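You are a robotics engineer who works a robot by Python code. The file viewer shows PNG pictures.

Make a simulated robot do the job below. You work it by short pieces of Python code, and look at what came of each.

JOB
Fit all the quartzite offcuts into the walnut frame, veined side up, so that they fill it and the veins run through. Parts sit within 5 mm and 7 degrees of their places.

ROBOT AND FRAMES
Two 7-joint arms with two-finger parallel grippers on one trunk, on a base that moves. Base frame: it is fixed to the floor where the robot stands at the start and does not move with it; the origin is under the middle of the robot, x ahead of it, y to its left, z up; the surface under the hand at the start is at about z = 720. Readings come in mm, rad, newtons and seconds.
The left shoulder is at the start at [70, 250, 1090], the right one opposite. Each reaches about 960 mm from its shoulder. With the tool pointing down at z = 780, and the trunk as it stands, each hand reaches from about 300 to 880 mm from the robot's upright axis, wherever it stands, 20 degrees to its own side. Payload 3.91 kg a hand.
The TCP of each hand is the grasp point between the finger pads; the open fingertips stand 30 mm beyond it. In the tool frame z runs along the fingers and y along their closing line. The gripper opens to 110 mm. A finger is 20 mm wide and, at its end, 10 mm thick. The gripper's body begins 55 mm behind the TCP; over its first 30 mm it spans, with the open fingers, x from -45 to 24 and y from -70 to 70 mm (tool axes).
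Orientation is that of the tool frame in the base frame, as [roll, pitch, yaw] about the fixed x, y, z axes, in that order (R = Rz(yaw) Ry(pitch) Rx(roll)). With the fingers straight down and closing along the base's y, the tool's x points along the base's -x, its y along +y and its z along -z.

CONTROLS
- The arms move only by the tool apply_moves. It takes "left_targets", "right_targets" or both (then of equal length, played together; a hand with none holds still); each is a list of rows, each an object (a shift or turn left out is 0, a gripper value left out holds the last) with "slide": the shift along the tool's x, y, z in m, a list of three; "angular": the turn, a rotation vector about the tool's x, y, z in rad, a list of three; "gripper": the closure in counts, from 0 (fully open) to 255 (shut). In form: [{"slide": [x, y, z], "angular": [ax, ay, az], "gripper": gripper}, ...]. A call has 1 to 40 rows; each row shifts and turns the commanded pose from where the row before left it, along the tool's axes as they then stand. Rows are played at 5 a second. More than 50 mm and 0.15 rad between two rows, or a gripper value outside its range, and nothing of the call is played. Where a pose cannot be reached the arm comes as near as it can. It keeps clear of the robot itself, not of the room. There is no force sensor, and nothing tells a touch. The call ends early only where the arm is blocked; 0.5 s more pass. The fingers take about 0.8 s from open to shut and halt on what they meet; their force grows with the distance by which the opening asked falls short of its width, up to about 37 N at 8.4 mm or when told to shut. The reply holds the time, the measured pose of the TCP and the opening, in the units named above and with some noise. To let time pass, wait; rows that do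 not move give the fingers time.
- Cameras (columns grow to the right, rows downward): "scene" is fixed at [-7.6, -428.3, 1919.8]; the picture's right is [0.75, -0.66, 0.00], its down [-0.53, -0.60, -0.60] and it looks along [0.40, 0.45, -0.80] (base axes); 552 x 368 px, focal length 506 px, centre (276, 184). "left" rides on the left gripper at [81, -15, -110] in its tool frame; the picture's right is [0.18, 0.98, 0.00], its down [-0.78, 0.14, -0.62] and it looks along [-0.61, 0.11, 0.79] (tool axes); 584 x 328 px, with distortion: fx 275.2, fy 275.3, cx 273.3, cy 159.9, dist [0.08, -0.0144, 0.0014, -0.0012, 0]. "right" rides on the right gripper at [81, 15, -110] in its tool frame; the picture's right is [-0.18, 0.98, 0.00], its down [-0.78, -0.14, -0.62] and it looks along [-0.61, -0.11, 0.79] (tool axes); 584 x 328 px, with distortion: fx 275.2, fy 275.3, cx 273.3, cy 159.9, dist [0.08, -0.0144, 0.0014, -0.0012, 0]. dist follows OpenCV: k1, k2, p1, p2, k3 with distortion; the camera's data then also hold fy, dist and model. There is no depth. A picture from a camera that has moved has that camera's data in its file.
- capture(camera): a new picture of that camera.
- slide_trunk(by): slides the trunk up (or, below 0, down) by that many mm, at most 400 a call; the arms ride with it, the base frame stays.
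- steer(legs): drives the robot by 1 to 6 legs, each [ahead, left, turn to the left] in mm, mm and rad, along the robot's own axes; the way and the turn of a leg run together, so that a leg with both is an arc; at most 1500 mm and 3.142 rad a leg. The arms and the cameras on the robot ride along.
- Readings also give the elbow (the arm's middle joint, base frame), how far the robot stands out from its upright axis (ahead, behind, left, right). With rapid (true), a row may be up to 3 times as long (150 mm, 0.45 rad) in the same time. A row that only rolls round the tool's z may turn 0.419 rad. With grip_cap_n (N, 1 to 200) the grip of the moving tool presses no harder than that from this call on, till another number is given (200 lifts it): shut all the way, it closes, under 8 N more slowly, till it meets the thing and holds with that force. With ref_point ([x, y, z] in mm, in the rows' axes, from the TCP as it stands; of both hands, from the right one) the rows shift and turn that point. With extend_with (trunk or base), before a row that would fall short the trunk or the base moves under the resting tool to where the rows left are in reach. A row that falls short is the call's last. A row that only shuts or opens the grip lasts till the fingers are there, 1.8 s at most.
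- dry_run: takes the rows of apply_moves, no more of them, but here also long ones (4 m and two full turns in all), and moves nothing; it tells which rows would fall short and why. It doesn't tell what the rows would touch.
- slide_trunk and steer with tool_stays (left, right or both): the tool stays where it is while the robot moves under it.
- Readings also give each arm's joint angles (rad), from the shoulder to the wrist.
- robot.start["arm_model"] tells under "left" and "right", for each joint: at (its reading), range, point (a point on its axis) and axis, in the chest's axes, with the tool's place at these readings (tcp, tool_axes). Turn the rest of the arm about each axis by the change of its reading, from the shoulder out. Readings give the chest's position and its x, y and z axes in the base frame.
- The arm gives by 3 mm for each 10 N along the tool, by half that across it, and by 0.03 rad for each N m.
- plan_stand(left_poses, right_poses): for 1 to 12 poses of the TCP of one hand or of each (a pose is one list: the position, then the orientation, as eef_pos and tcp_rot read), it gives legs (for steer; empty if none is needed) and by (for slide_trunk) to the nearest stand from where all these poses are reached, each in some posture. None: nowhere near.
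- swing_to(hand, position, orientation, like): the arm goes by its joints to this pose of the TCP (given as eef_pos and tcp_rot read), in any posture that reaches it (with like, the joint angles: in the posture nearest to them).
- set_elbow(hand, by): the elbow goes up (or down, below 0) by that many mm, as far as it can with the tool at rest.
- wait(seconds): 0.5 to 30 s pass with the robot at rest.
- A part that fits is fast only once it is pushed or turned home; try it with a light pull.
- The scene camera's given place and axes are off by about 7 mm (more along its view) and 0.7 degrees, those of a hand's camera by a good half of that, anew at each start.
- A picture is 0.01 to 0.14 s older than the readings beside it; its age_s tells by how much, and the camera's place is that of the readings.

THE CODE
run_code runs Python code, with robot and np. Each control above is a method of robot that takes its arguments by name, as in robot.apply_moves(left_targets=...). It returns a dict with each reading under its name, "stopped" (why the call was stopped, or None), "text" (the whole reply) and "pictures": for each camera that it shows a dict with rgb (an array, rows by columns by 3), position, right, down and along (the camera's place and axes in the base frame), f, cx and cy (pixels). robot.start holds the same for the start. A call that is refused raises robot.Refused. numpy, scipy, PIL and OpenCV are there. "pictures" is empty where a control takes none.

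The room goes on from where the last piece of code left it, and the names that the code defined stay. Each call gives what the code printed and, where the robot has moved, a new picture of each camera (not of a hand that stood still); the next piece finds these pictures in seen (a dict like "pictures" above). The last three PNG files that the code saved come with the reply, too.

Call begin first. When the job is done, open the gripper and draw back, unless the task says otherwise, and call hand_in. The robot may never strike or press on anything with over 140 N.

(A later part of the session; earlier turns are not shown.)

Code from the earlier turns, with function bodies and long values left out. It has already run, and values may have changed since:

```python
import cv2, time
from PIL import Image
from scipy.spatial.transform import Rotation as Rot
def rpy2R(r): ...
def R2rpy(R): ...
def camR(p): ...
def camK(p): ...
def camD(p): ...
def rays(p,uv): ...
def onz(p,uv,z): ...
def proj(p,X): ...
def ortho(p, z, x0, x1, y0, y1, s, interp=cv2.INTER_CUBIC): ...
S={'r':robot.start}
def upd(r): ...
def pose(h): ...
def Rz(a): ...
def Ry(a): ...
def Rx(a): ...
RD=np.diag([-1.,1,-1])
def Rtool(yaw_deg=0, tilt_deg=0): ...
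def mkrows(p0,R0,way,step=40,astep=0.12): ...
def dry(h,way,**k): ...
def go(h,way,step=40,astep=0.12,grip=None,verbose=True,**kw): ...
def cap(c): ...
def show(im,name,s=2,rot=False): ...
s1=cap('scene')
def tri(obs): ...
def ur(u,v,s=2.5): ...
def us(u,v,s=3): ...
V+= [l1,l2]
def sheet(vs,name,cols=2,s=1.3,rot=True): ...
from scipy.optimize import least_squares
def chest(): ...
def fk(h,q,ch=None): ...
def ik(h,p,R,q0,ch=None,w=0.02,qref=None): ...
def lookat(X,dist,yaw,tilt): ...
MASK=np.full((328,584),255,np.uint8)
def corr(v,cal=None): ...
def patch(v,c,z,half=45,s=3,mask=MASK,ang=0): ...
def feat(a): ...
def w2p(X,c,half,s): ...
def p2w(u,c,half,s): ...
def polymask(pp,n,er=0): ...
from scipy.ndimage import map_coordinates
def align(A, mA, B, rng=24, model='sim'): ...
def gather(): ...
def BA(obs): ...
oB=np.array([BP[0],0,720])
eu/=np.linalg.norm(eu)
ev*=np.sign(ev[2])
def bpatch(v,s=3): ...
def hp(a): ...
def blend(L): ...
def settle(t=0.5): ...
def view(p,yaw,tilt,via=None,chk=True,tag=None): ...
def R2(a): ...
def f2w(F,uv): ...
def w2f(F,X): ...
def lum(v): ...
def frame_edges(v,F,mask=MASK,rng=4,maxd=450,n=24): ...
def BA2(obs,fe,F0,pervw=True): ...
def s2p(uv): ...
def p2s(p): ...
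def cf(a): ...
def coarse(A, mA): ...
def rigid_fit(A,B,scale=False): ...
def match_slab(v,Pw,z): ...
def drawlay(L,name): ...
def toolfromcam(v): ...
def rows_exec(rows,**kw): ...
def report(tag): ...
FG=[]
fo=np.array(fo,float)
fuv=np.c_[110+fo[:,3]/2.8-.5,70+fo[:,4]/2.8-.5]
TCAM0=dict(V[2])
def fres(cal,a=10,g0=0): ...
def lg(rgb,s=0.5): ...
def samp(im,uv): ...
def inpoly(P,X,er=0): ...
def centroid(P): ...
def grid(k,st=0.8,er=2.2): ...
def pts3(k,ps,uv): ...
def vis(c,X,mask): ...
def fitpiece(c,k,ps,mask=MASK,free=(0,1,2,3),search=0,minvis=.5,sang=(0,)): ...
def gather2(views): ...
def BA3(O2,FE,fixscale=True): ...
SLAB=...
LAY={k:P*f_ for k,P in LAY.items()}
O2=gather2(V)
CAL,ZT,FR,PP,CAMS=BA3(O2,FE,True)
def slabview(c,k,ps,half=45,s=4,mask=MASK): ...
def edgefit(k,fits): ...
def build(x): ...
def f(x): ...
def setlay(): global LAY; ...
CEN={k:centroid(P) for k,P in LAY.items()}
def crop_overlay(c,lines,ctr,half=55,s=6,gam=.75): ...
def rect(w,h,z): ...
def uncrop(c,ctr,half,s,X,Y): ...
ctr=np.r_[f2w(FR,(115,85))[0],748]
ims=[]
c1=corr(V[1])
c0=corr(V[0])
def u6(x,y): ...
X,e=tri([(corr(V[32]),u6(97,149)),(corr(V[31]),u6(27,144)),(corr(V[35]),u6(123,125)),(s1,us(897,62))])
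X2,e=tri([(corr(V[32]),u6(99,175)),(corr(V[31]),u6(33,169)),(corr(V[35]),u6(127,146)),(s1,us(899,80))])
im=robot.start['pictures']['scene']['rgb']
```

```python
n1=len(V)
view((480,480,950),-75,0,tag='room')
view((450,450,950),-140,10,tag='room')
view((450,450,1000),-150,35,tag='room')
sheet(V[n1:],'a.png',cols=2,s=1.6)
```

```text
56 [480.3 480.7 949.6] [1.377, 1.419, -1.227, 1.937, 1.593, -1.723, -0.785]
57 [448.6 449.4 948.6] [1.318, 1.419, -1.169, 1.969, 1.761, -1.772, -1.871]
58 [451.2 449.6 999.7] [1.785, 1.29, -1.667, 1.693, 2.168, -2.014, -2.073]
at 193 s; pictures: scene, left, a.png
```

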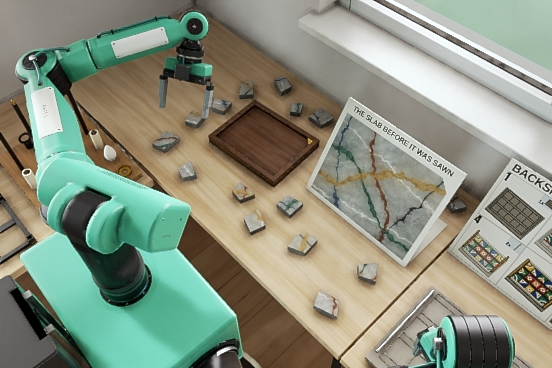

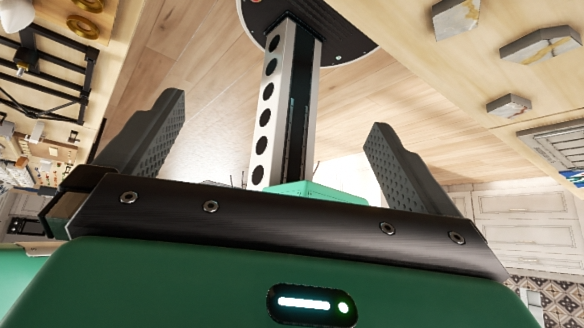

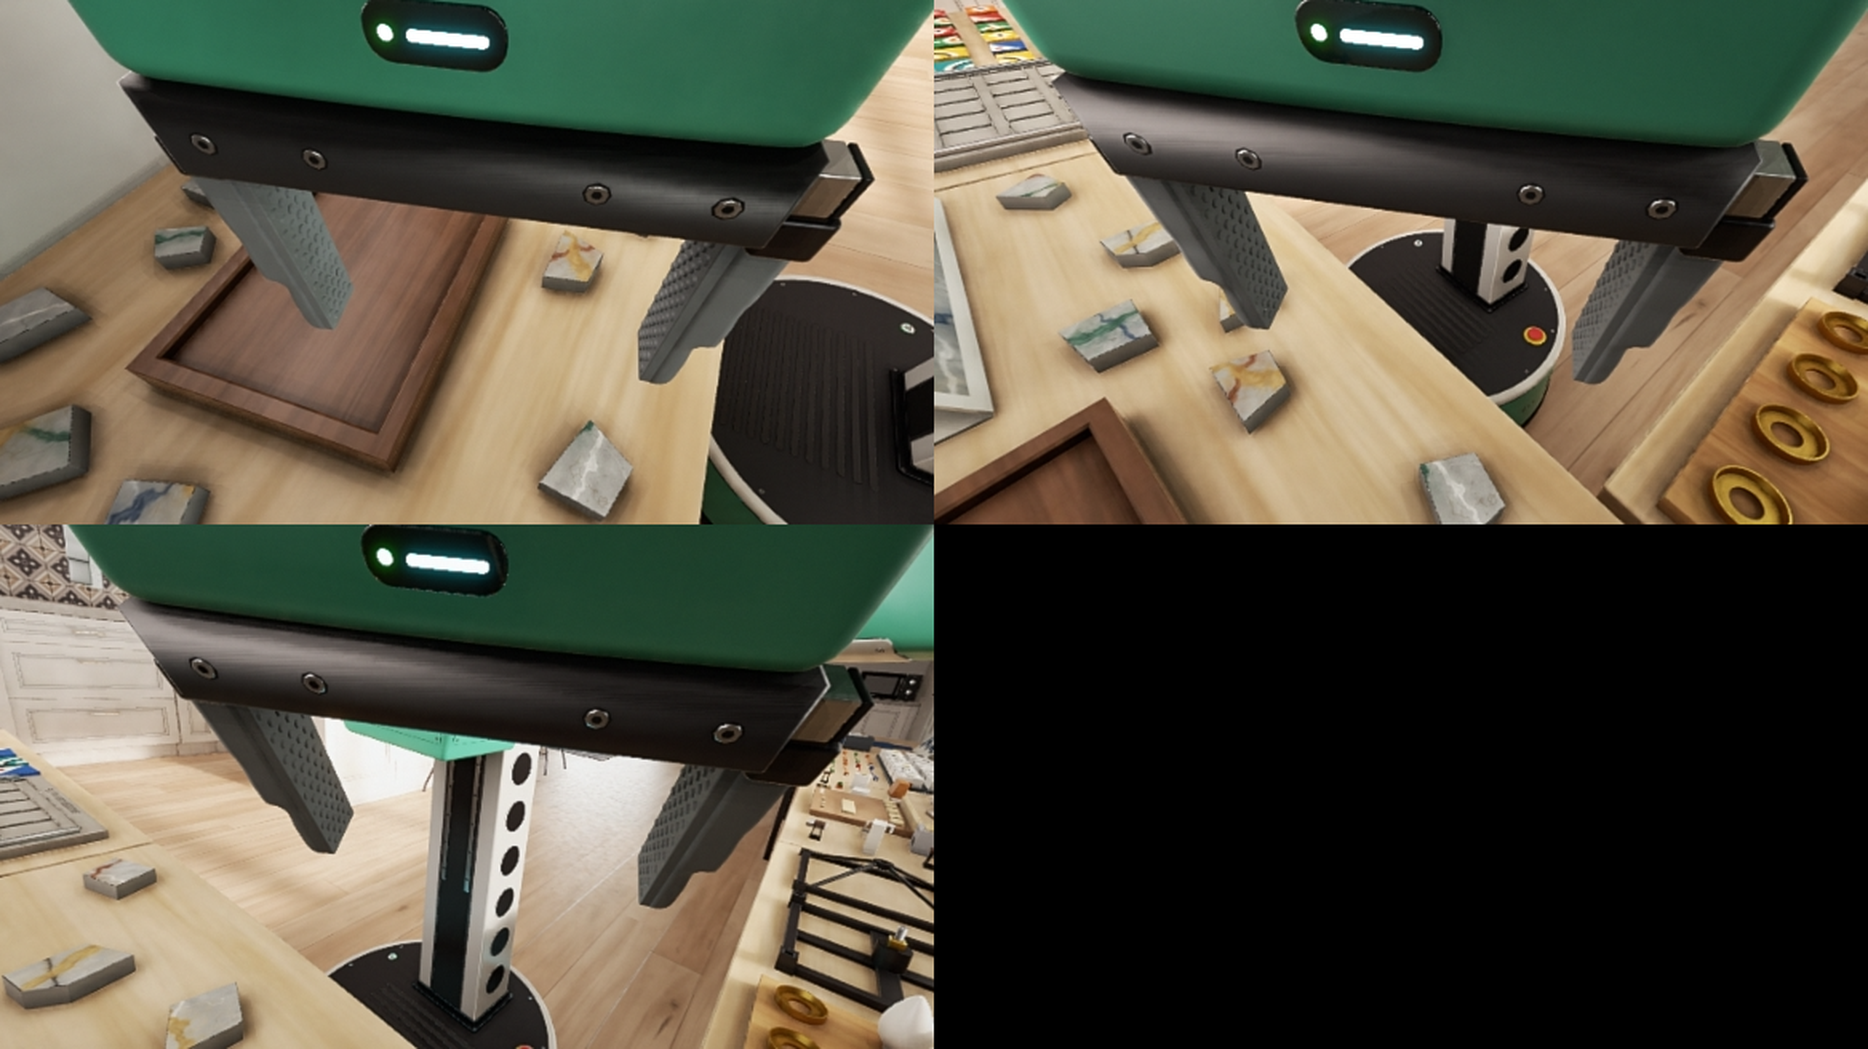

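```python
BODY=np.array([(0,328),(0,318),(52,244),(34,214),(58,182),(74,160),(112,164),(158,176),(380,196),(465,211),(482,218),(514,278),(510,286),(545,328)])
def gmask(gap,grow=0):
    m=np.full((328,584),255,np.uint8);cv2.fillPoly(m,[BODY],0);tc=corr(TCAM0)
    for sg in (-1,1):
        for (z0,z1,t0,t1) in [(30.5,8,11.5,11.5),(11,-40,17.5,19)]:
            B=np.array([(x,sg*(gap/2+y),z) for x in (-10.5,10.5) for z,t in ((z0,t0),(z1,t1)) for y in (-0.3,t)])
            h=cv2.convexHull(np.round(proj(tc,B)).astype(np.int32));cv2.fillConvexPoly(m,h,0)
    return cv2.erode(m,np.ones((3+2*grow,3+2*grow)))
ims=[]
for f in FG[:4]:
    im=f['rgb'].copy();m=gmask(f['gap']);im[m==0]=(im[m==0]*.6+np.array([80,0,0])).astype(np.uint8);ims.append(im[60:240,30:520])
sheet(ims,'a.png',cols=2,s=1.8,rot=False)
def grasp_local(k):
    P=LAY[k];top=P[1]-P[0];bot=P[-2]-P[-1]
    a=(np.arctan2(top[1],top[0])+np.arctan2(bot[1],bot[0]))/2;e=np.array([np.cos(a),np.sin(a)]);n=np.array([-e[1],e[0]])
    c=CEN[k]
    def hit(p,d): return np.linalg.solve(np.c_[n,-d],p-c)[0]
    t,b=hit(P[0],top),hit(P[-1],bot)
    ov=(max((P[0]-c)@e,(P[-1]-c)@e),min((P[1]-c)@e,(P[-2]-c)@e))
    return c+n*(t+b)/2,a,t-b,ov
for k in sorted(LAY):
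    g,a,w,ov=grasp_local(k);print(k,CEN[k].round(1),round(np.degrees(a),1),round(w,1),np.round(ov,0),np.degrees(PP[k][2]).round(0) if k in PP else '',PP[k][:2].round(0) if k in PP else '')
```

```text
0 [-86.7  68.4] -1.7 39.6 [-32.  24.] -19.0 [880. 543.]
1 [-31.7 -22.7] -0.7 42.3 [-32.  29.] -42.0 [774. 608.]
2 [ 98.1 -71.3] -2.0 34.2 [-16.  20.] -53.0 [834. 427.]
3 [ 92.8 -23.8] -0.7 56.9 [-24.  26.] 88.0 [866. 344.]
4 [-45.9 -67.9] -2.0 44.5 [-23.  20.] -152.0 [661. 607.]
5 [-96.3 -64.3] -2.0 48.1 [-22.  20.] 27.0 [561. 615.]
6 [ 33.9 -23.5] -0.7 50.0 [-29.  27.] 102.0 [437. 599.]
7 [  5.5 -67.1] -2.0 40.8 [-17.  20.] -14.0 [416. 455.]
8 [ 0.5 20.5] -0.4 40.5 [-19.  20.] 179.0 [487. 285.]
9 [-94.6  22. ] -0.4 50.6 [-24.  20.] 92.0 [557. 160.]
10 [33.2 64.8] -1.7 46.9 [-24.  20.] 163.0 [449. 186.]
11 [88.6 63.2] -1.7 50.3 [-21.  10.] 101.0 [499.  48.]
12 [-47.2  24.4] -0.4 45.6 [-16.  15.] -49.0 [ 566. -125.]
13 [-24.4  67.6] -1.7 43.4 [-23.  27.] -160.0 [ 425. -116.]
14 [49.  22.5] -0.4 35.3 [-15.  22.]  
15 [-92.4 -22.1] -0.7 35.2 [-26.  22.]  
16 [95.2 21.3] -0.4 30.4 [-22.  23.]  
17 [ 53.4 -71.3] -2.0 37.4 [-19.  19.]
at 193 s; pictures: a.png
```

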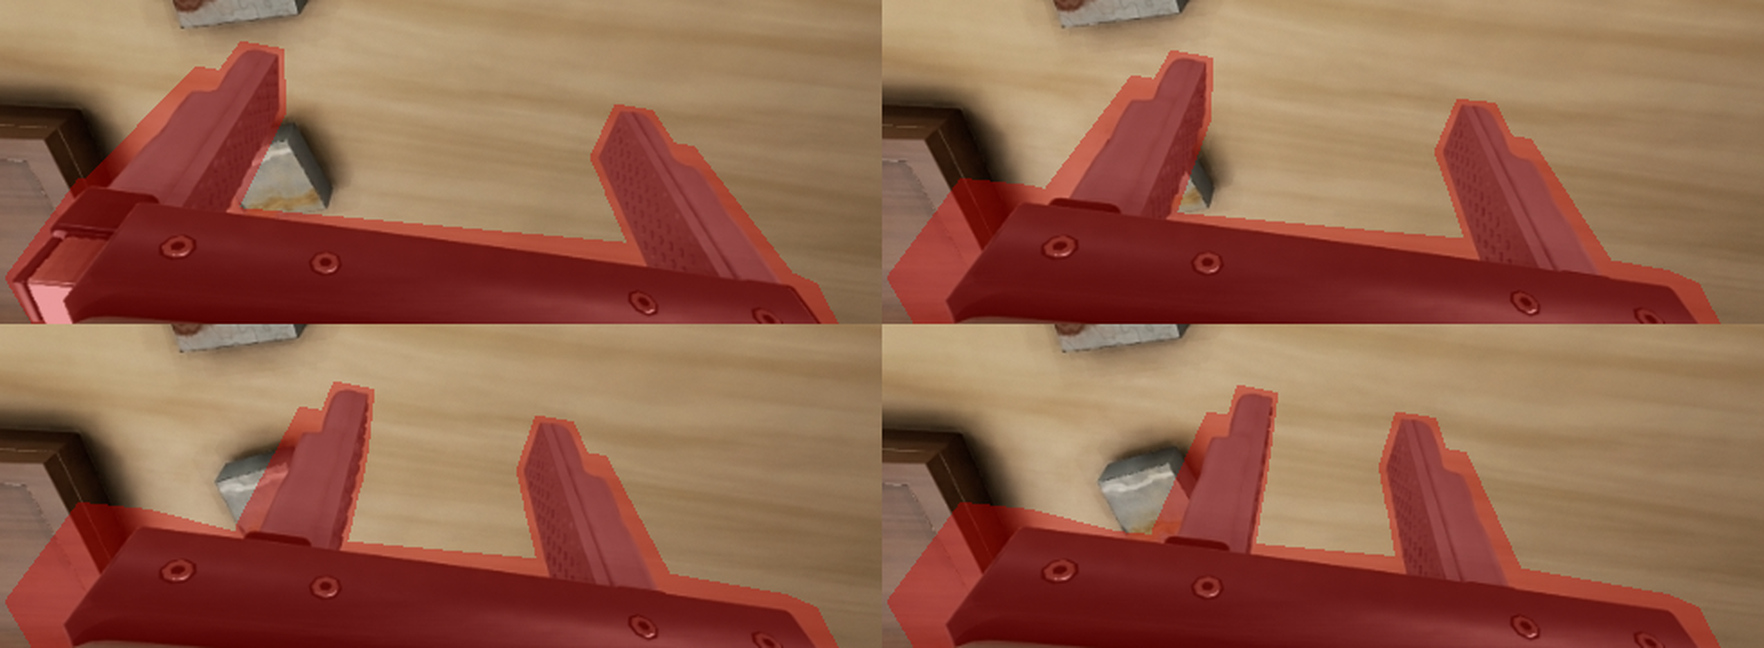

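```python
CMD={'p':pose('left')[0].copy(),'R':pose('left')[1].copy()}
class Halt(Exception): pass
def mv(way,step=40,astep=.12,grip=None,check=False,wait=0,**kw):
    rows=mkrows(CMD['p'],CMD['R'],way,step,astep)
    if check:
        t=robot.dry_run(left_targets=mkrows(CMD['p'],CMD['R'],way,3000,1.5))['text']
        if 'every row' not in t: raise Halt(t)
    if grip is not None: rows[0]['gripper']=int(grip)
    while rows:
        r=upd(robot.apply_moves(left_targets=rows[:40],**kw));rows=rows[40:]
        if r['stopped'] or 'short' in r['text']:
            CMD['p'],CMD['R']=pose('left');raise Halt(str(r['stopped'])+r['text'])
    CMD['p']=np.array(way[-1][0],float)
    for w in way:
        if w[1] is not None: CMD['R']=w[1]
    if wait: settle(wait)
    p,R=pose('left');e=p-CMD['p']
    if np.linalg.norm(e)>7: raise Halt(f'off by {e}')
def dev():
    p,R=pose('left');return (p-CMD['p']).round(1),np.degrees(Rot.from_matrix(R@CMD['R'].T).as_rotvec()).round(2)
def cnt(gap): return int(np.clip(round(255*(1-gap/109.8)),0,255))
def snap():
    v=cap('left');v['gap']=S['r']['left_finger_gap'];c=corr(v);c['tool']=toolfromcam(v);c['mask']=gmask(v['gap']);c['raw']=v;return c
def yawof(R): return np.arctan2(R[1,1],R[0,1])-np.pi/2
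def wrap(a): return (a+np.pi)%(2*np.pi)-np.pi
def grasp_world(k,ps,side):
    g,a,w,ov=grasp_local(k);return pts3(k,ps,[g])[0],ps[2]+a+side*np.pi/2,w
def Ryaw(a): return Rz(a)@RD
def overlay(c,items,name='a.png',s=2.4):
    im=cv2.resize(c['rgb'][:230],None,fx=s,fy=s,interpolation=cv2.INTER_CUBIC);im=(255*(im/255.)**.8).astype(np.uint8)
    for X,col in items:
        X=np.vstack([X,X[:1]]);X=np.vstack([np.linspace(X[i],X[i+1],int(np.linalg.norm(X[i+1]-X[i])/4)+2) for i in range(len(X)-1)])
        for q in (proj(c,X)+.5)*s-.5:
            if abs(q).max()<3000: cv2.circle(im,tuple(np.round(q*16).astype(int)),14,col,-1,cv2.LINE_AA,4)
    im=np.ascontiguousarray(im[::-1,::-1])
    if name: Image.fromarray(im).save(name)
    return im
k=5;side=1
g,psi,w=grasp_world(k,PP[k],side);print(g,np.degrees(psi),w)
mv([((480,500,950),Rtool(-100,0)),((520,560,900),Rtool(0,0)),(g+[0,0,100],Ryaw(psi)),(g+[0,0,55],None)],grip=cnt(w+24),check=True,wait=.5)
print(dev(),S['r']['left_joint angles'])
c=snap();f=fitpiece(c,k,PP[k],c['mask'],search=3);print(f,PP[k]);overlay(c,[(pts3(k,f[0],LAY[k]),(255,0,0))])
g2,psi2,_=grasp_world(k,f[0],side);print(g2-c['tool'][0],np.degrees(wrap(psi2-yawof(c['tool'][1]))))
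```

```text
[560.55882049 614.99386776 740.3825503 ] 115.10022425351406 48.05784027867391
(array([-1.7,  1.1,  1.8]), array([-0.29,  0.09, -0.02])) [1.487, 1.29, -1.747, 1.377, 1.602, -1.312, 2.094]
(array([5.60934009e+02, 6.14865534e+02, 4.68806551e-01, 7.40662725e+02]), np.float64(0.9878243749282525), np.float64(1.0)) [5.61109032e+02 6.15251608e+02 4.73769242e-01 7.40382550e+02]
[  1.91452458  -2.47518239 -55.88380015] -0.3103768473010819
at 203 s; pictures: scene, left, a.png
```

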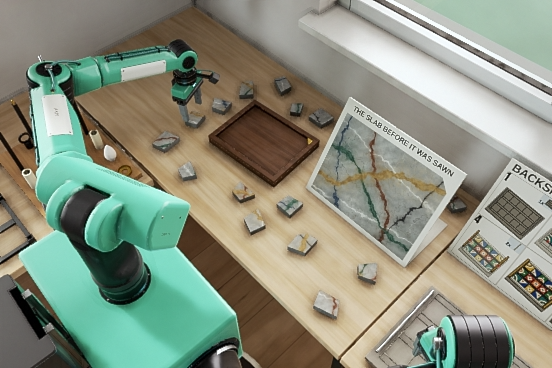

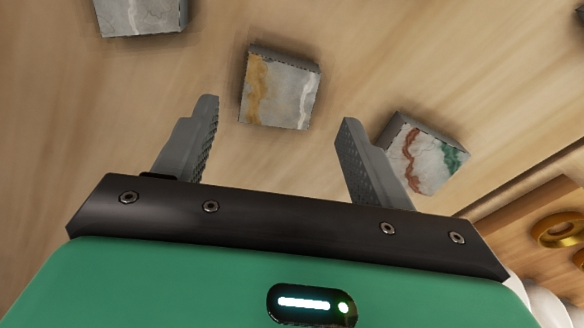

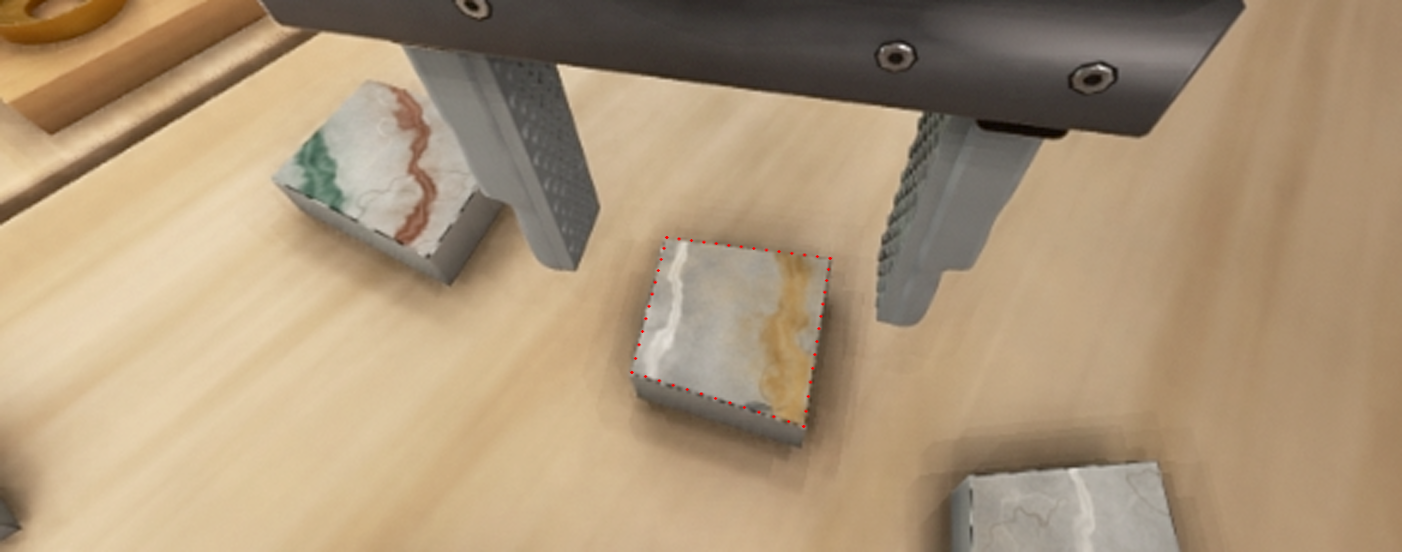

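```python
tc=corr(TCAM0)
s=least_squares(lambda x:(proj(tc,np.c_[fo[:,2]*x[3]+x[0],fo[:,1]*(fo[:,0]/2+x[4])+x[1],np.full(len(fo),x[2])])-fuv).ravel(),[0,0,30,10,0]);print(s.x,np.std(s.fun))
s=least_squares(lambda x:(proj(tc,np.c_[fo[:,2]*x[3]+x[0],fo[:,1]*(fo[:,0]/2+.7)+x[1],np.full(len(fo),x[2])])-fuv).ravel(),[0,0,30,10]);print(s.x,np.std(s.fun))
TIP=s.x[:3].copy()
def shift(d,dyaw=0,step=20,wait=.5,**kw):
    mv([(CMD['p']+np.array(d,float),Rz(dyaw)@CMD['R'])],step=step,wait=wait,**kw)
def tipw(c): return c['tool'][0]+c['tool'][1]@TIP
DEPTH=6.
shift(g2-[0,0,DEPTH]-tipw(c),wrap(psi2-yawof(c['tool'][1])))
c=snap();f=fitpiece(c,k,f[0],c['mask'],search=3);print(f,dev())
g2,psi2,_=grasp_world(k,f[0],side);print(g2-tipw(c),np.degrees(wrap(psi2-yawof(c['tool'][1]))))
overlay(c,[(pts3(k,f[0],LAY[k]),(255,0,0))]);
```

```text
[ 0.88192114 -0.21669498 28.32431665  9.37483617  0.6968171 ] 0.33934264665301606
[ 0.87571516 -0.21556981 28.33548077  9.37554483] 0.33934625815842956
(array([5.60758549e+02, 6.14709177e+02, 4.69872446e-01, 7.40310807e+02]), np.float64(0.9836449951604657), np.float64(1.0)) (array([-0.3,  0.7,  2.4]), array([-0.29,  0.09,  0.29]))
[-0.14509319  1.60423349  5.66960822] -0.22927759230457362
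at 204 s; pictures: scene, left, a.png
```

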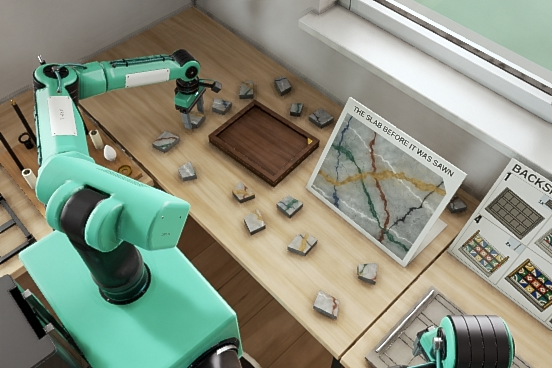

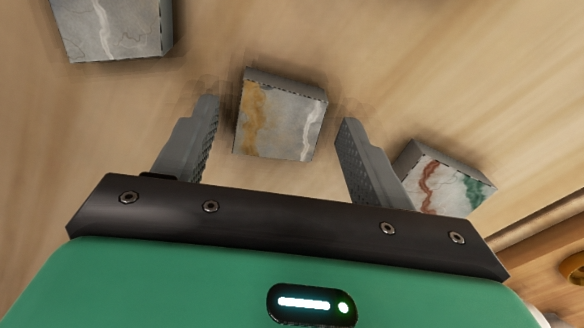

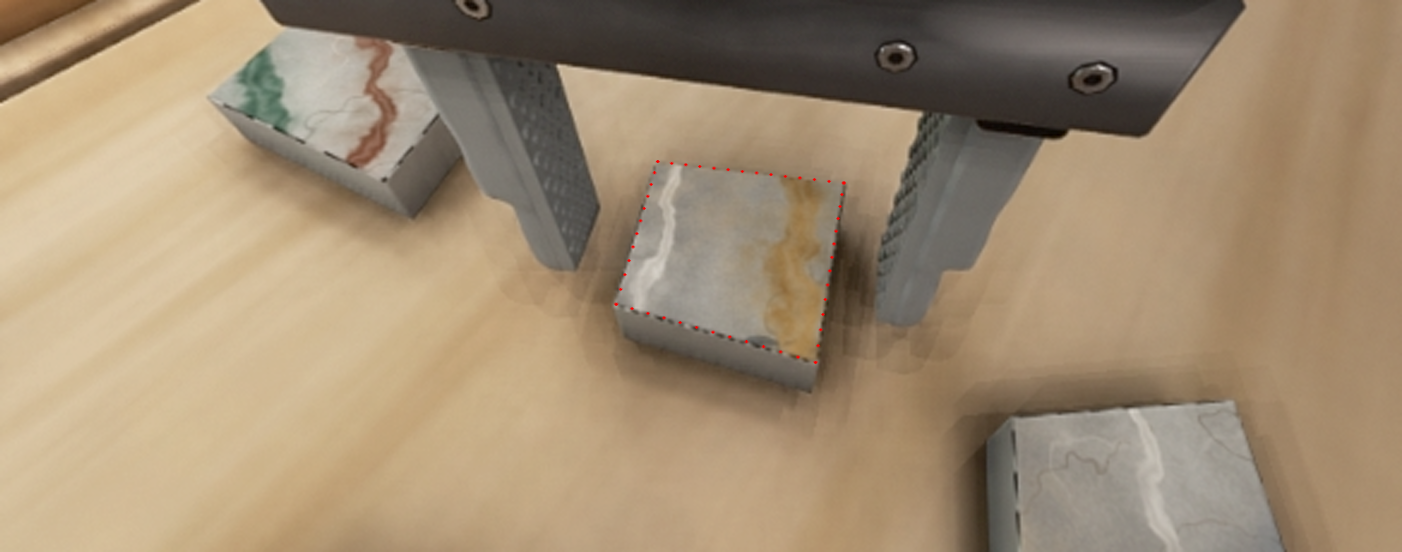

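```python
shift([0,1.2,-.3])
c=snap();f=fitpiece(c,k,f[0],c['mask']);g2,psi2,_=grasp_world(k,f[0],side);print(g2-tipw(c))
r=rows_exec([{'gripper':255}],grip_cap_n=22);settle(.7);print('gap',S['r']['left_finger_gap'])
c=snap();f=fitpiece(c,k,f[0],c['mask'],search=3);g2,psi2,_=grasp_world(k,f[0],side);print(f,g2-tipw(c),np.degrees(wrap(psi2-yawof(c['tool'][1]))))
f6=fitpiece(c,k,np.r_[f[0],0,0],c['mask'],free=range(6));print(f6,np.degrees(f6[0][4:]))
rel0=f[0][[0,1,3]]-c['tool'][0]
shift([0,0,40],step=12)
c=snap();ps=f[0].copy();ps[[0,1,3]]=c['tool'][0]+rel0
f=fitpiece(c,k,ps,c['mask'],search=3);g2,psi2,_=grasp_world(k,f[0],side);print(f,g2-tipw(c),np.degrees(wrap(psi2-yawof(c['tool'][1]))),S['r']['left_finger_gap'])
f6=fitpiece(c,k,np.r_[f[0],0,0],c['mask'],free=range(6));print(f6,np.degrees(f6[0][4:]))
overlay(c,[(pts3(k,f[0],LAY[k]),(255,0,0))]);
```

```text
[-0.10321774  0.5928451   5.84054487]
gap 49.5
(array([5.60620168e+02, 6.15557328e+02, 4.77519750e-01, 7.41390705e+02]), np.float64(0.659379927680903), np.float64(1.0)) [-0.79580842  1.39898059  4.47115524] 0.22788805089796463
(array([5.60277711e+02, 6.15886820e+02, 4.71739001e-01, 7.40695166e+02,
       6.67055922e-02, 1.28325002e-02]), np.float64(0.665807349354308), np.float64(0.9953982300884956)) [3.8219489 0.7352481]
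(array([5.60372251e+02, 6.15730798e+02, 4.76676099e-01, 7.79391894e+02]), np.float64(0.6605046270767642), np.float64(0.9953982300884956)) [-0.75137879  1.31647519  4.65352514] 0.20608300149302347 49.5
(array([5.60000703e+02, 6.16136170e+02, 4.72072861e-01, 7.78551574e+02,
       6.41248685e-02, 1.55312755e-02]), np.float64(0.6676607132742112), np.float64(0.9950442477876106)) [3.67408433 0.88987653]
at 209 s; pictures: scene, left, a.png
```

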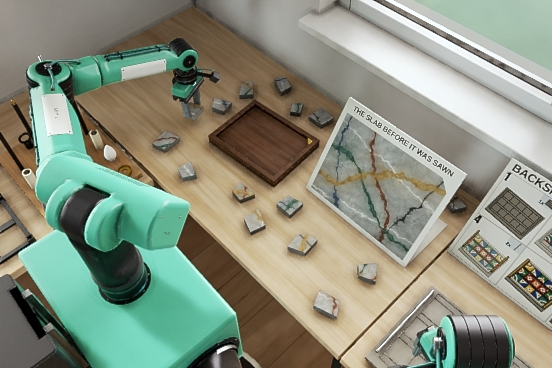

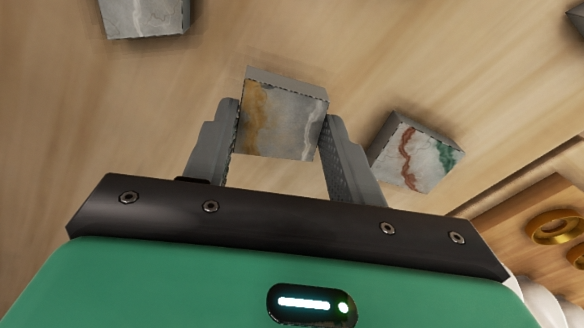

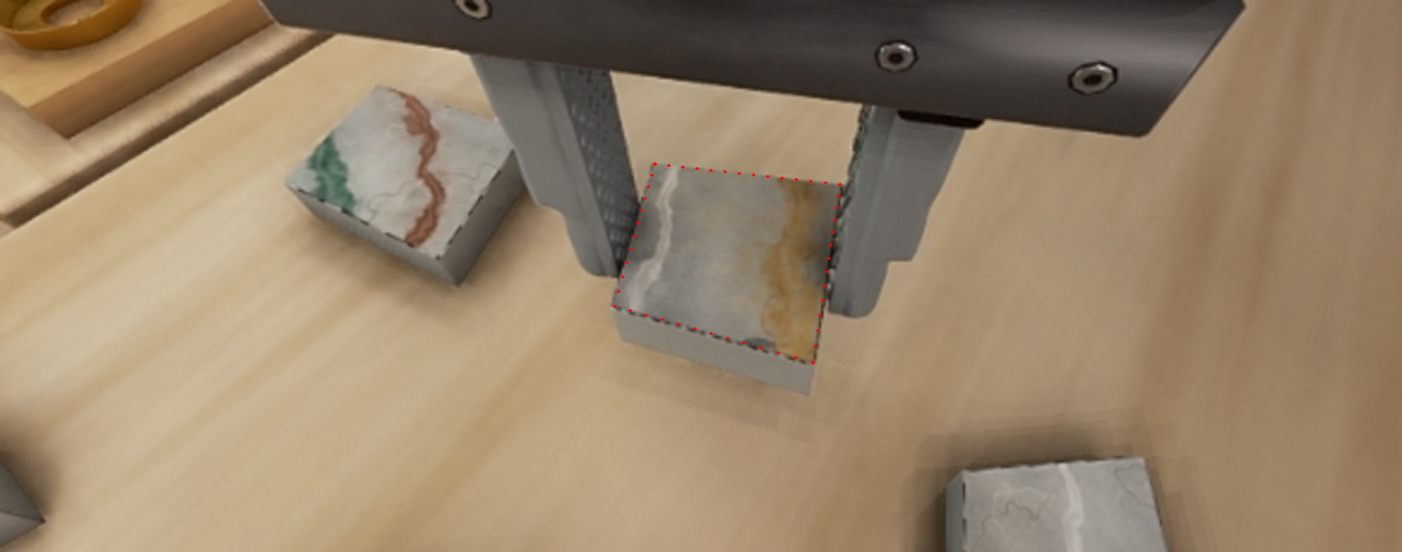

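```python
_SL={}
def slg(s):
    s=round(s*4)/4
    if s not in _SL: _SL[s]=lg(SLAB,s)
    return _SL[s]
def mkres(c,k,ps,mask,er=1.8,st=.7,sp=6.5,minvis=.4):
    g=grid(k,st,er);ok=vis(c,pts3(k,ps,g),mask);fr=ok.mean()
    if fr<minvis: return None
    g=g[ok];d=np.linalg.norm(np.array([ps[0],ps[1],ps[3]])-c['position'])
    if 'I' not in c: c['I']=lg(c['rgb'],.6)
    I=c['I'];T=samp(slg(max(.5,3*d/275*.45)),s2p(g))
    Q1,_=np.linalg.qr(np.c_[np.ones(len(g)),(g-g.mean(0))/20])
    cs=np.stack(np.meshgrid(np.arange(g[:,0].min()-2,g[:,0].max()+sp,sp),np.arange(g[:,1].min()-2,g[:,1].max()+sp,sp)),-1).reshape(-1,2)
    B=np.exp(-((g[:,None]-cs[None])**2).sum(2)/(2*(sp*.8)**2));B=np.c_[Q1*5,B[:,B.max(0)>.3]]
    w_,U=np.linalg.eigh(B.T@B);kp=w_>w_.max()*1e-6;Q2=B@(U[:,kp]/np.sqrt(w_[kp]))
    def hp_(t):
        l=t.mean(1);ch=t-l[:,None];ch=ch-Q1@(Q1.T@ch);l=l-Q2@(Q2.T@l);return np.c_[l*1.7,ch]
    T=hp_(T);nT=np.linalg.norm(T,axis=0);nl,nc=nT[0],np.linalg.norm(nT[1:]);tot=np.hypot(nl,nc);T=T/tot
    def r(p,cam=None):
        t=hp_(samp(I,proj(cam or c,pts3(k,p,g))));t[:,0]*=nl/tot/np.linalg.norm(t[:,0]);t[:,1:]*=nc/tot/np.linalg.norm(t[:,1:])
        return (t-T).ravel()
    return r,fr,g
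def fitpiece(c,k,ps,mask=MASK,free=(0,1,2,3),search=0,minvis=.4,sang=(0,),info=False):
    ps=np.array(ps,float);m=mkres(c,k,ps,mask,minvis=minvis)
    if m is None: return None
    r,fr,g=m;sc=np.array([1,1,.03,2,.02,.02])[:len(ps)];free=list(free)
    if search:
        cand=[ps+np.r_[dx,dy,da,np.zeros(len(ps)-3)] for dx in np.arange(-search,search+.1,1.5) for dy in np.arange(-search,search+.1,1.5) for da in sang]
        p0=ps;ps=min(cand,key=lambda p:(r(p)**2).sum())
        if np.abs(ps-p0).max()>1:
            m=mkres(c,k,ps,mask,minvis=minvis)
            if m is None: return None
            r,fr,g=m
    E=np.eye(len(ps))[free]*sc
    for it in range(20):
        r0=r(ps);J=np.stack([(r(ps+e*.15)-r(ps-e*.15))/.3 for e in E],1)
        w=1/np.sqrt(1+(r0/(2.5*np.std(r0)))**2)
        dx=-np.linalg.lstsq(J*w[:,None],r0*w,rcond=None)[0];ps=ps+np.clip(dx*1.2,-2,2)@E
        if np.abs(dx).max()<.01: break
    return ps,round(float(1-(r(ps)**2).sum()/2),3),round(float(fr),2)
np.set_printoptions(suppress=True,precision=3,linewidth=160)
t0=time.time();f=fitpiece(c,k,f[0],c['mask'],search=3);print(time.time()-t0);g2,psi2,_=grasp_world(k,f[0],side);print(f,g2-tipw(c),np.degrees(wrap(psi2-yawof(c['tool'][1]))),S['r']['left_finger_gap'])
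f6=fitpiece(c,k,np.r_[f[0],0,0],c['mask'],free=range(6));print(f6,np.degrees(f6[0][4:]))
for o in O2:
    if o[5]<260 and not 49<=o[0]<=54:
        cc=CAMS[o[0]];ff=fitpiece(cc,o[1],np.r_[PP[o[1]],0,0]);f6=fitpiece(cc,o[1],ff[0],free=range(6));print(o[0],o[1],(ff[0][:4]-PP[o[1]])*[1,1,57,1],ff[1],np.degrees(f6[0][4:]).round(1))
overlay(c,[(pts3(k,f[0],LAY[k]),(255,0,0))]);
```

```text
0.527801513671875
(array([560.61 , 615.307,   0.471, 780.415]), 0.985, 0.99) [-0.515  0.896  5.677] -0.1306312008003947 49.5
(array([560.695, 615.162,   0.469, 780.659,  -0.003,  -0.01 ]), 0.986, 0.99) [-0.167 -0.587]
9 4 [ 0.004 -0.099 -0.073  0.273] 0.989 [-0.  -0.1]
10 4 [-0.192  0.046 -0.144  0.549] 0.989 [-0.1  0. ]
11 5 [ 0.104  0.026 -0.152 -0.267] 0.993 [ 0.4 -0.2]
12 5 [ 0.048  0.126 -0.053 -0.189] 0.991 [-0.1 -0.8]
13 6 [-0.004 -0.164 -0.032  0.46 ] 0.989 [-0.4  0.4]
14 6 [-0.19  -0.062  0.034  0.536] 0.989 [-0.7  0. ]
15 7 [-0.217 -0.12   0.215  0.469] 0.97 [ 0.2 -0.6]
16 7 [-0.105  0.013  0.333  0.299] 0.974 [0.9 0.2]
17 8 [-0.095  0.102 -0.063  0.269] 0.996 [-0. -0.]
18 8 [ 0.204  0.079 -0.031 -0.586] 0.995 [-0.4  0.1]
19 10 [-0.055  0.02  -0.057  0.077] 0.984 [0.1 0.7]
20 10 [ 0.095 -0.048 -0.054 -0.364] 0.989 [-0.3  0.7]
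21 9 [ 0.205 -0.208 -0.041 -0.68 ] 0.993 [ 1.5 -0.4]
22 9 [ 0.289  0.079 -0.021 -0.768] 0.99 [-0.  -1.4]
23 11 [ 0.083  0.021 -0.082 -0.323] 0.992 [-0.8 -0.8]
24 11 [ 0.102 -0.156 -0.154 -0.491] 0.994 [ 0.1 -1.3]
25 13 [ 0.11  -0.132 -0.171 -0.576] 0.989 [-1.5 -0.1]
26 13 [ 0.216  0.097 -0.101 -0.648] 0.987 [-0.6  1. ]
27 12 [ 0.215  0.033  0.174 -0.79 ] 0.988 [0.6 0.6]
28 12 [ 0.095 -0.017  0.019 -0.015] 0.993 [0.3 0.5]
36 2 [ 0.052 -0.03  -0.016  0.074] 0.993 [-0.8  0. ]
36 3 [-0.375 -0.048 -0.117  0.334] 0.984 [-0.3  0.2]
37 2 [-0.331 -0.057 -0.071  0.519] 0.983 [-1.3 -1.1]
38 2 [-0.211 -0.284  0.066  0.756] 0.986 [-0.9  0.1]
39 0 [ 0.073  0.014 -0.021 -0.063] 0.966 [0.6 0.4]
40 0 [-0.523 -0.65  -0.047  0.594] 0.95 [-0.1  0.2]
40 1 [ 0.054  0.108 -0.061 -0.037] 0.99 [-0.1  0.2]
41 1 [ 0.073  0.098  0.007 -0.128] 0.991 [-0.4  0.1]
42 1 [-0.451 -0.117  0.08   0.634] 0.992 [-0.2 -0.3]
45 8 [0.256 0.152 0.022 0.449] 0.996 [-0.2 -0.1]
48 6 [ 0.092  0.031 -0.059 -0.227] 0.992 [-0.8  0.1]
55 6 [ 0.071  0.004  0.003 -0.146] 0.991 [-0.6  0.1]
at 209 s; pictures: a.png
```

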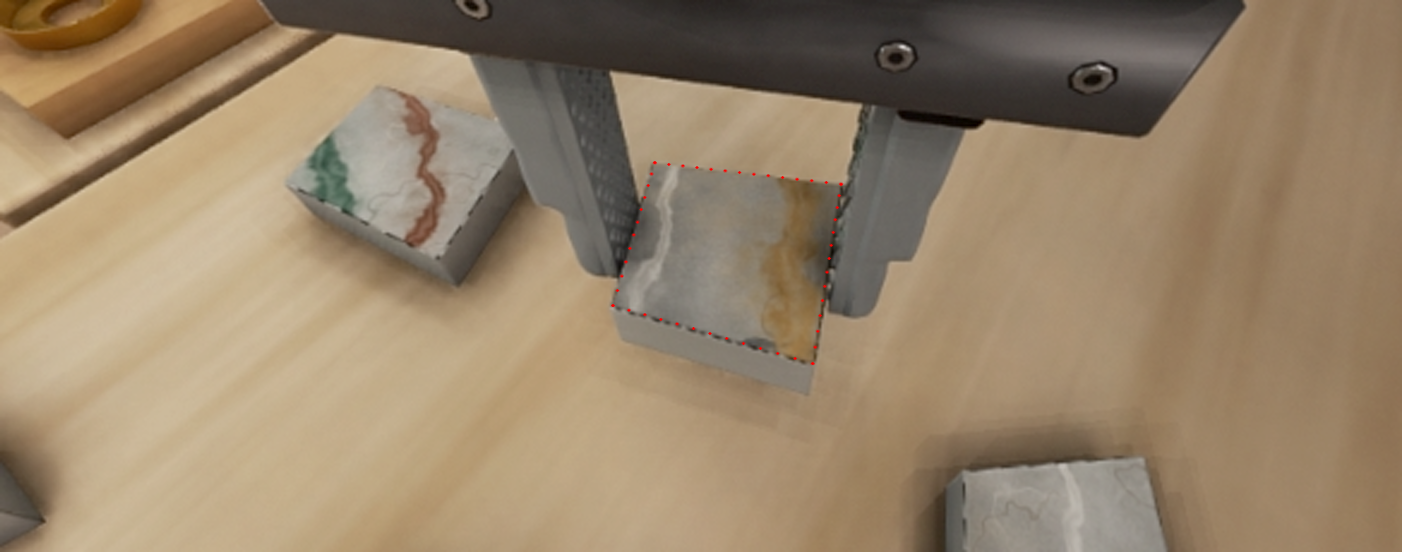

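```python
PL={}      # placed pieces: world poses
ZP=761.;TH=19.
def target(k,off=(0,0,0)):
    return np.array([*f2w(FR,CEN[k]+np.array(off[:2]))[0],FR[2]+off[2],ZP])
def prism_mask(c,k,ps,m,grow=2):
    T=pts3(k,ps,LAY[k]);X=np.vstack([T,T-[0,0,TH+1]]);m=m.copy()
    mm=np.zeros_like(m);cv2.fillConvexPoly(mm,cv2.convexHull(np.round(proj(c,X)).astype(np.int32)),255)
    m[cv2.dilate(mm,np.ones((2*grow+1,2*grow+1)))>0]=0;return m
def dcam(c,d):
    q=dict(c);dR=Rot.from_rotvec(np.array(d[3:])/1000).as_matrix();R=dR@camR(c);q['position']=c['position']+d[:3];q['right'],q['down'],q['along']=R.T
    if 'tool' in c: q['tool']=(q['position']+dR@(c['tool'][0]-c['position']),dR@c['tool'][1])
    return q
from scipy.ndimage import gaussian_filter1d as g1
def fedges(c,mask,rng=3.5,n=26,F=None):
    F=FR if F is None else F
    L=c['rgb'].astype(np.float32).mean(2);out=[];cf_=w2f(F,[c['position']])[0];mk=cv2.erode(mask,np.ones((3,3)));offs=np.arange(-rng,rng+.01,.1)
    for e,(ax,sg) in enumerate([(0,1),(0,-1),(1,1),(1,-1)]):
        h=F[3+ax]/2
        if sg*cf_[ax]>h-5: continue
        for t in np.linspace(-1,1,n)*(F[4-ax]/2-5):
            P=np.zeros((5,len(offs),2));P[...,ax]=sg*(h+offs);P[...,1-ax]=t+np.arange(-2,3)[:,None]
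            X=np.c_[f2w(F,P.reshape(-1,2)),np.full(5*len(offs),F[5])];d=np.linalg.norm(X[0]-c['position'])
            if d>450 or (c['position'][2]-F[5])/d<0.55 or not vis(c,X,mk).all(): continue
            uv=proj(c,X);pr=map_coordinates(L,[uv[:,1],uv[:,0]],order=1).reshape(5,-1).mean(0)
            g=g1(pr,5*d/220,order=1,mode='nearest');j=g.argmax()
            if j<6 or j>len(g)-7 or pr[-5:].mean()<1.25*pr[:5].mean(): continue
            out.append((e,uv[2*len(offs)+j]))
    return out
def edge_res(c,fe,F=None):
    F=FR if F is None else F
    if not fe: return np.zeros(0)
    e=np.array([o[0] for o in fe]);Y=onz(c,np.array([o[1] for o in fe]),F[5]);q=w2f(F,Y);ax=e//2;sg=1-2*(e%2)
    cnt_=np.bincount(e)[e];return (sg*q[np.arange(len(e)),ax]-F[3+ax]/2)*275/np.linalg.norm(Y-c['position'],axis=1)*np.sqrt(np.minimum(cnt_,3)/cnt_)/.25
def localize(c,mask,use=None,verbose=False):
    d=np.zeros(6);pri=np.array([1.,1.,.9,1.,1.,1.2])
    for rnd in range(2):
        cc=dcam(c,d);fe=fedges(cc,mask);rs=[]
        for k in (PL if use is None else use):
            dv=np.array([PL[k][0],PL[k][1],PL[k][3]])-cc['position']
            if -dv[2]/np.linalg.norm(dv)<.6: continue
            m=mkres(cc,k,PL[k],mask,st=1.,minvis=.25)
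            if m: rs.append((k,m[0],m[1]))
        def f(d):
            q=dcam(c,d);return np.concatenate([d/pri,edge_res(q,fe)]+[r(PL[k],q)*14*np.sqrt(fr) for k,r,fr in rs])
        ne=len(fe)
        for it in range(6):
            r0=f(d);J=np.stack([(f(d+e*.1)-f(d-e*.1))/.2 for e in np.eye(6)],1);w=np.ones(len(r0))
            if rnd: w[6:6+ne]=1/np.sqrt(1+(r0[6:6+ne]/1.5)**2)
            st=-np.linalg.lstsq(J*w[:,None],r0*w,rcond=None)[0];d=d+st
            if np.abs(st).max()<.02: break
    q=dcam(c,d);sd=np.sqrt(np.diag(np.linalg.inv(J.T@J)));er=edge_res(q,fe)
    q['info']=f"d {d.round(1)} sd {sd[:3].round(2)} edges {np.bincount([o[0] for o in fe],minlength=4) if fe else 0} rms {np.sqrt((er**2).mean()) if fe else 0:.1f} pcs "+' '.join(f"{k}:{1-(r(PL[k],q)**2).sum()/2:.2f}" for k,r,fr in rs)
    q['sd']=sd;q['ncc']={k:1-(r(PL[k],q)**2).sum()/2 for k,r,fr in rs}
    if verbose: print(q['info'])
    return q
HELD={}
def hold_update(c,k,ps):
    p,R=c['tool'];HELD.update(k=k,p=R.T@(np.array([ps[0],ps[1],ps[3]])-p),a=wrap(ps[2]-yawof(R)))
def held_pose(tool):
    p,R=tool;X=p+R@HELD['p'];return np.array([X[0],X[1],yawof(R)+HELD['a'],X[2]])
def look_held(verbose=True):
    c=snap();k=HELD['k'];f=fitpiece(c,k,held_pose(c['tool']),c['mask'])
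    if f is None or f[1]<.9: raise Halt(f'held fit bad {f}')
    old=HELD['p'].copy(),HELD['a'];hold_update(c,k,f[0])
    q=localize(c,prism_mask(c,k,f[0],c['mask']),verbose=verbose);ps=held_pose(q['tool'])
    if verbose: print('  held ncc',f[1],'slip',(HELD['p']-old[0]).round(2),round(np.degrees(wrap(HELD['a']-old[1])),2))
    return q,ps
def errf(k,ps,tg=None):
    tg=target(k) if tg is None else tg
    return np.r_[w2f(FR,[ps[:2]])[0]-w2f(FR,[tg[:2]])[0],np.degrees(wrap(ps[2]-tg[2])),ps[3]-tg[3]]
def toolfor(tg,ztop):
    R=Ryaw(tg[2]-HELD['a']);return np.array([tg[0],tg[1],ztop])-R@HELD['p'],R
hold_update(c,k,f[0]);print(HELD)
p,R=toolfor(target(k),805)
mv([(np.r_[CMD['p'][:2],p[2]],None),(p,R)],step=25,check=True)
p,R=toolfor(target(k),ZP+TH+4);mv([(p,R)],step=15,wait=.5)
q,ps=look_held();print(errf(k,ps),dev())
def ov(q,k,ps,name='a.png',s=2.4): return overlay(q,[(pts3(k,ps,LAY[k]),(255,0,0)),(rect(FR[3],FR[4],FR[5])[:4],(0,0,255))]+[(pts3(j,PL[j],LAY[j]),(0,200,0)) for j in PL if j!=k],name,s)
ov(q,k,ps);
```

```text
{'k': 5, 'p': array([-0.15 , -0.723, 22.657]), 'a': np.float64(-1.5373885853809153)}
d [-0.5  1.   0.5  0.3 -0.   0.4] sd [0.25 0.29 0.25] edges [ 0 13  1  6] rms 0.2 pcs 
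  held ncc 0.984 slip [-0.01  0.    0.06] 0.02
[-1.216 -0.906  0.119 25.888] (array([-0.5,  0.4,  2.4]), array([-0.18,  0.13,  0.1 ]))
at 212 s; pictures: scene, left, a.png
```

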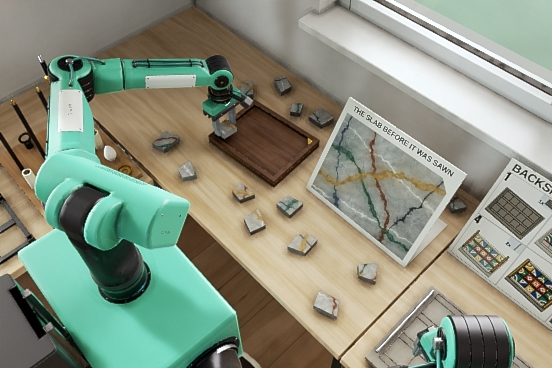

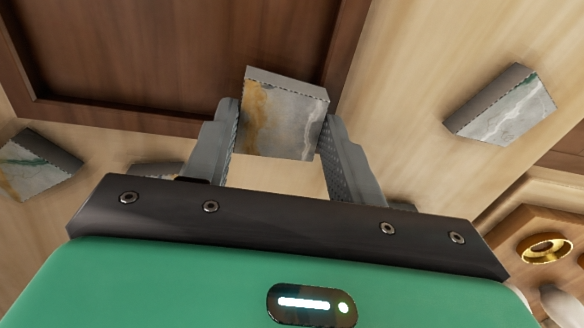

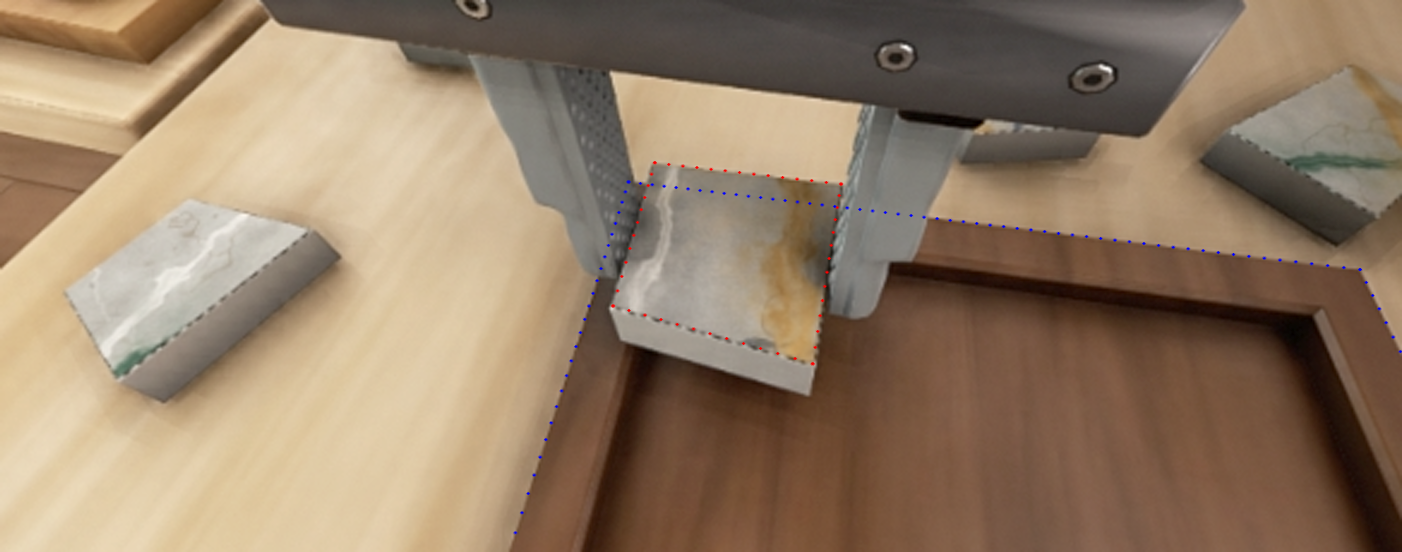

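```python
CMD['p']+=np.array([-.5,.6,2.0])
def corrmove(e,dz=0,gain=1.,wait=.5,step=8):
    d=-f2w(np.array([0,0,FR[2]]),e[:2])[0]*gain
    shift([d[0],d[1],dz],-np.radians(e[2])*gain if abs(e[2])>.15 else 0,step=step,wait=wait)
e=errf(k,ps);corrmove(e,dz=15-e[3])
for i in range(4):
    q,ps=look_held();e=errf(k,ps);print('ERR',e,dev())
    if i<3: corrmove(e)
ov(q,k,ps);
```

```text
d [-0.4  0.9  0.6  0.2 -0.   0.2] sd [0.37 0.55 0.73] edges [ 0 12  0  6] rms 0.1 pcs 
  held ncc 0.983 slip [ 0.02 -0.01 -0.04] -0.0
ERR [ 0.326  0.438  0.143 15.839] (array([ 0.1, -0.2,  1.6]), array([-0.18,  0.13,  0.1 ]))
d [ 0.1  0.7  0.4  0.2 -0.1  0.1] sd [0.37 0.55 0.73] edges [ 0 13  0  6] rms 0.2 pcs 
  held ncc 0.983 slip [-0.01  0.    0.04] -0.01
ERR [-0.067 -0.358  0.157 14.949] (array([ 0.4, -0.2,  0.5]), array([-0.18,  0.13,  0.1 ]))
d [-0.2  0.4  0.3  0.1 -0.1  0.2] sd [0.37 0.55 0.73] edges [ 0 13  0  6] rms 0.1 pcs 
  held ncc 0.984 slip [ 0.03 -0.   -0.06] 0.01
ERR [-0.297 -0.405  0.146 14.635] (array([0.1, 0.3, 0.3]), array([-0.18,  0.13,  0.25]))
d [ 0.   0.4  0.2  0.1 -0.1  0.2] sd [0.37 0.55 0.73] edges [ 0 13  0  6] rms 0.1 pcs 
  held ncc 0.983 slip [ 0.01 -0.   -0.01] -0.01
ERR [-1.083 -0.259  0.182 14.25 ] (array([-0.7,  2.6,  0.6]), array([-0.18,  0.13,  0.25]))
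at 216 s; pictures: scene, left, a.png
```

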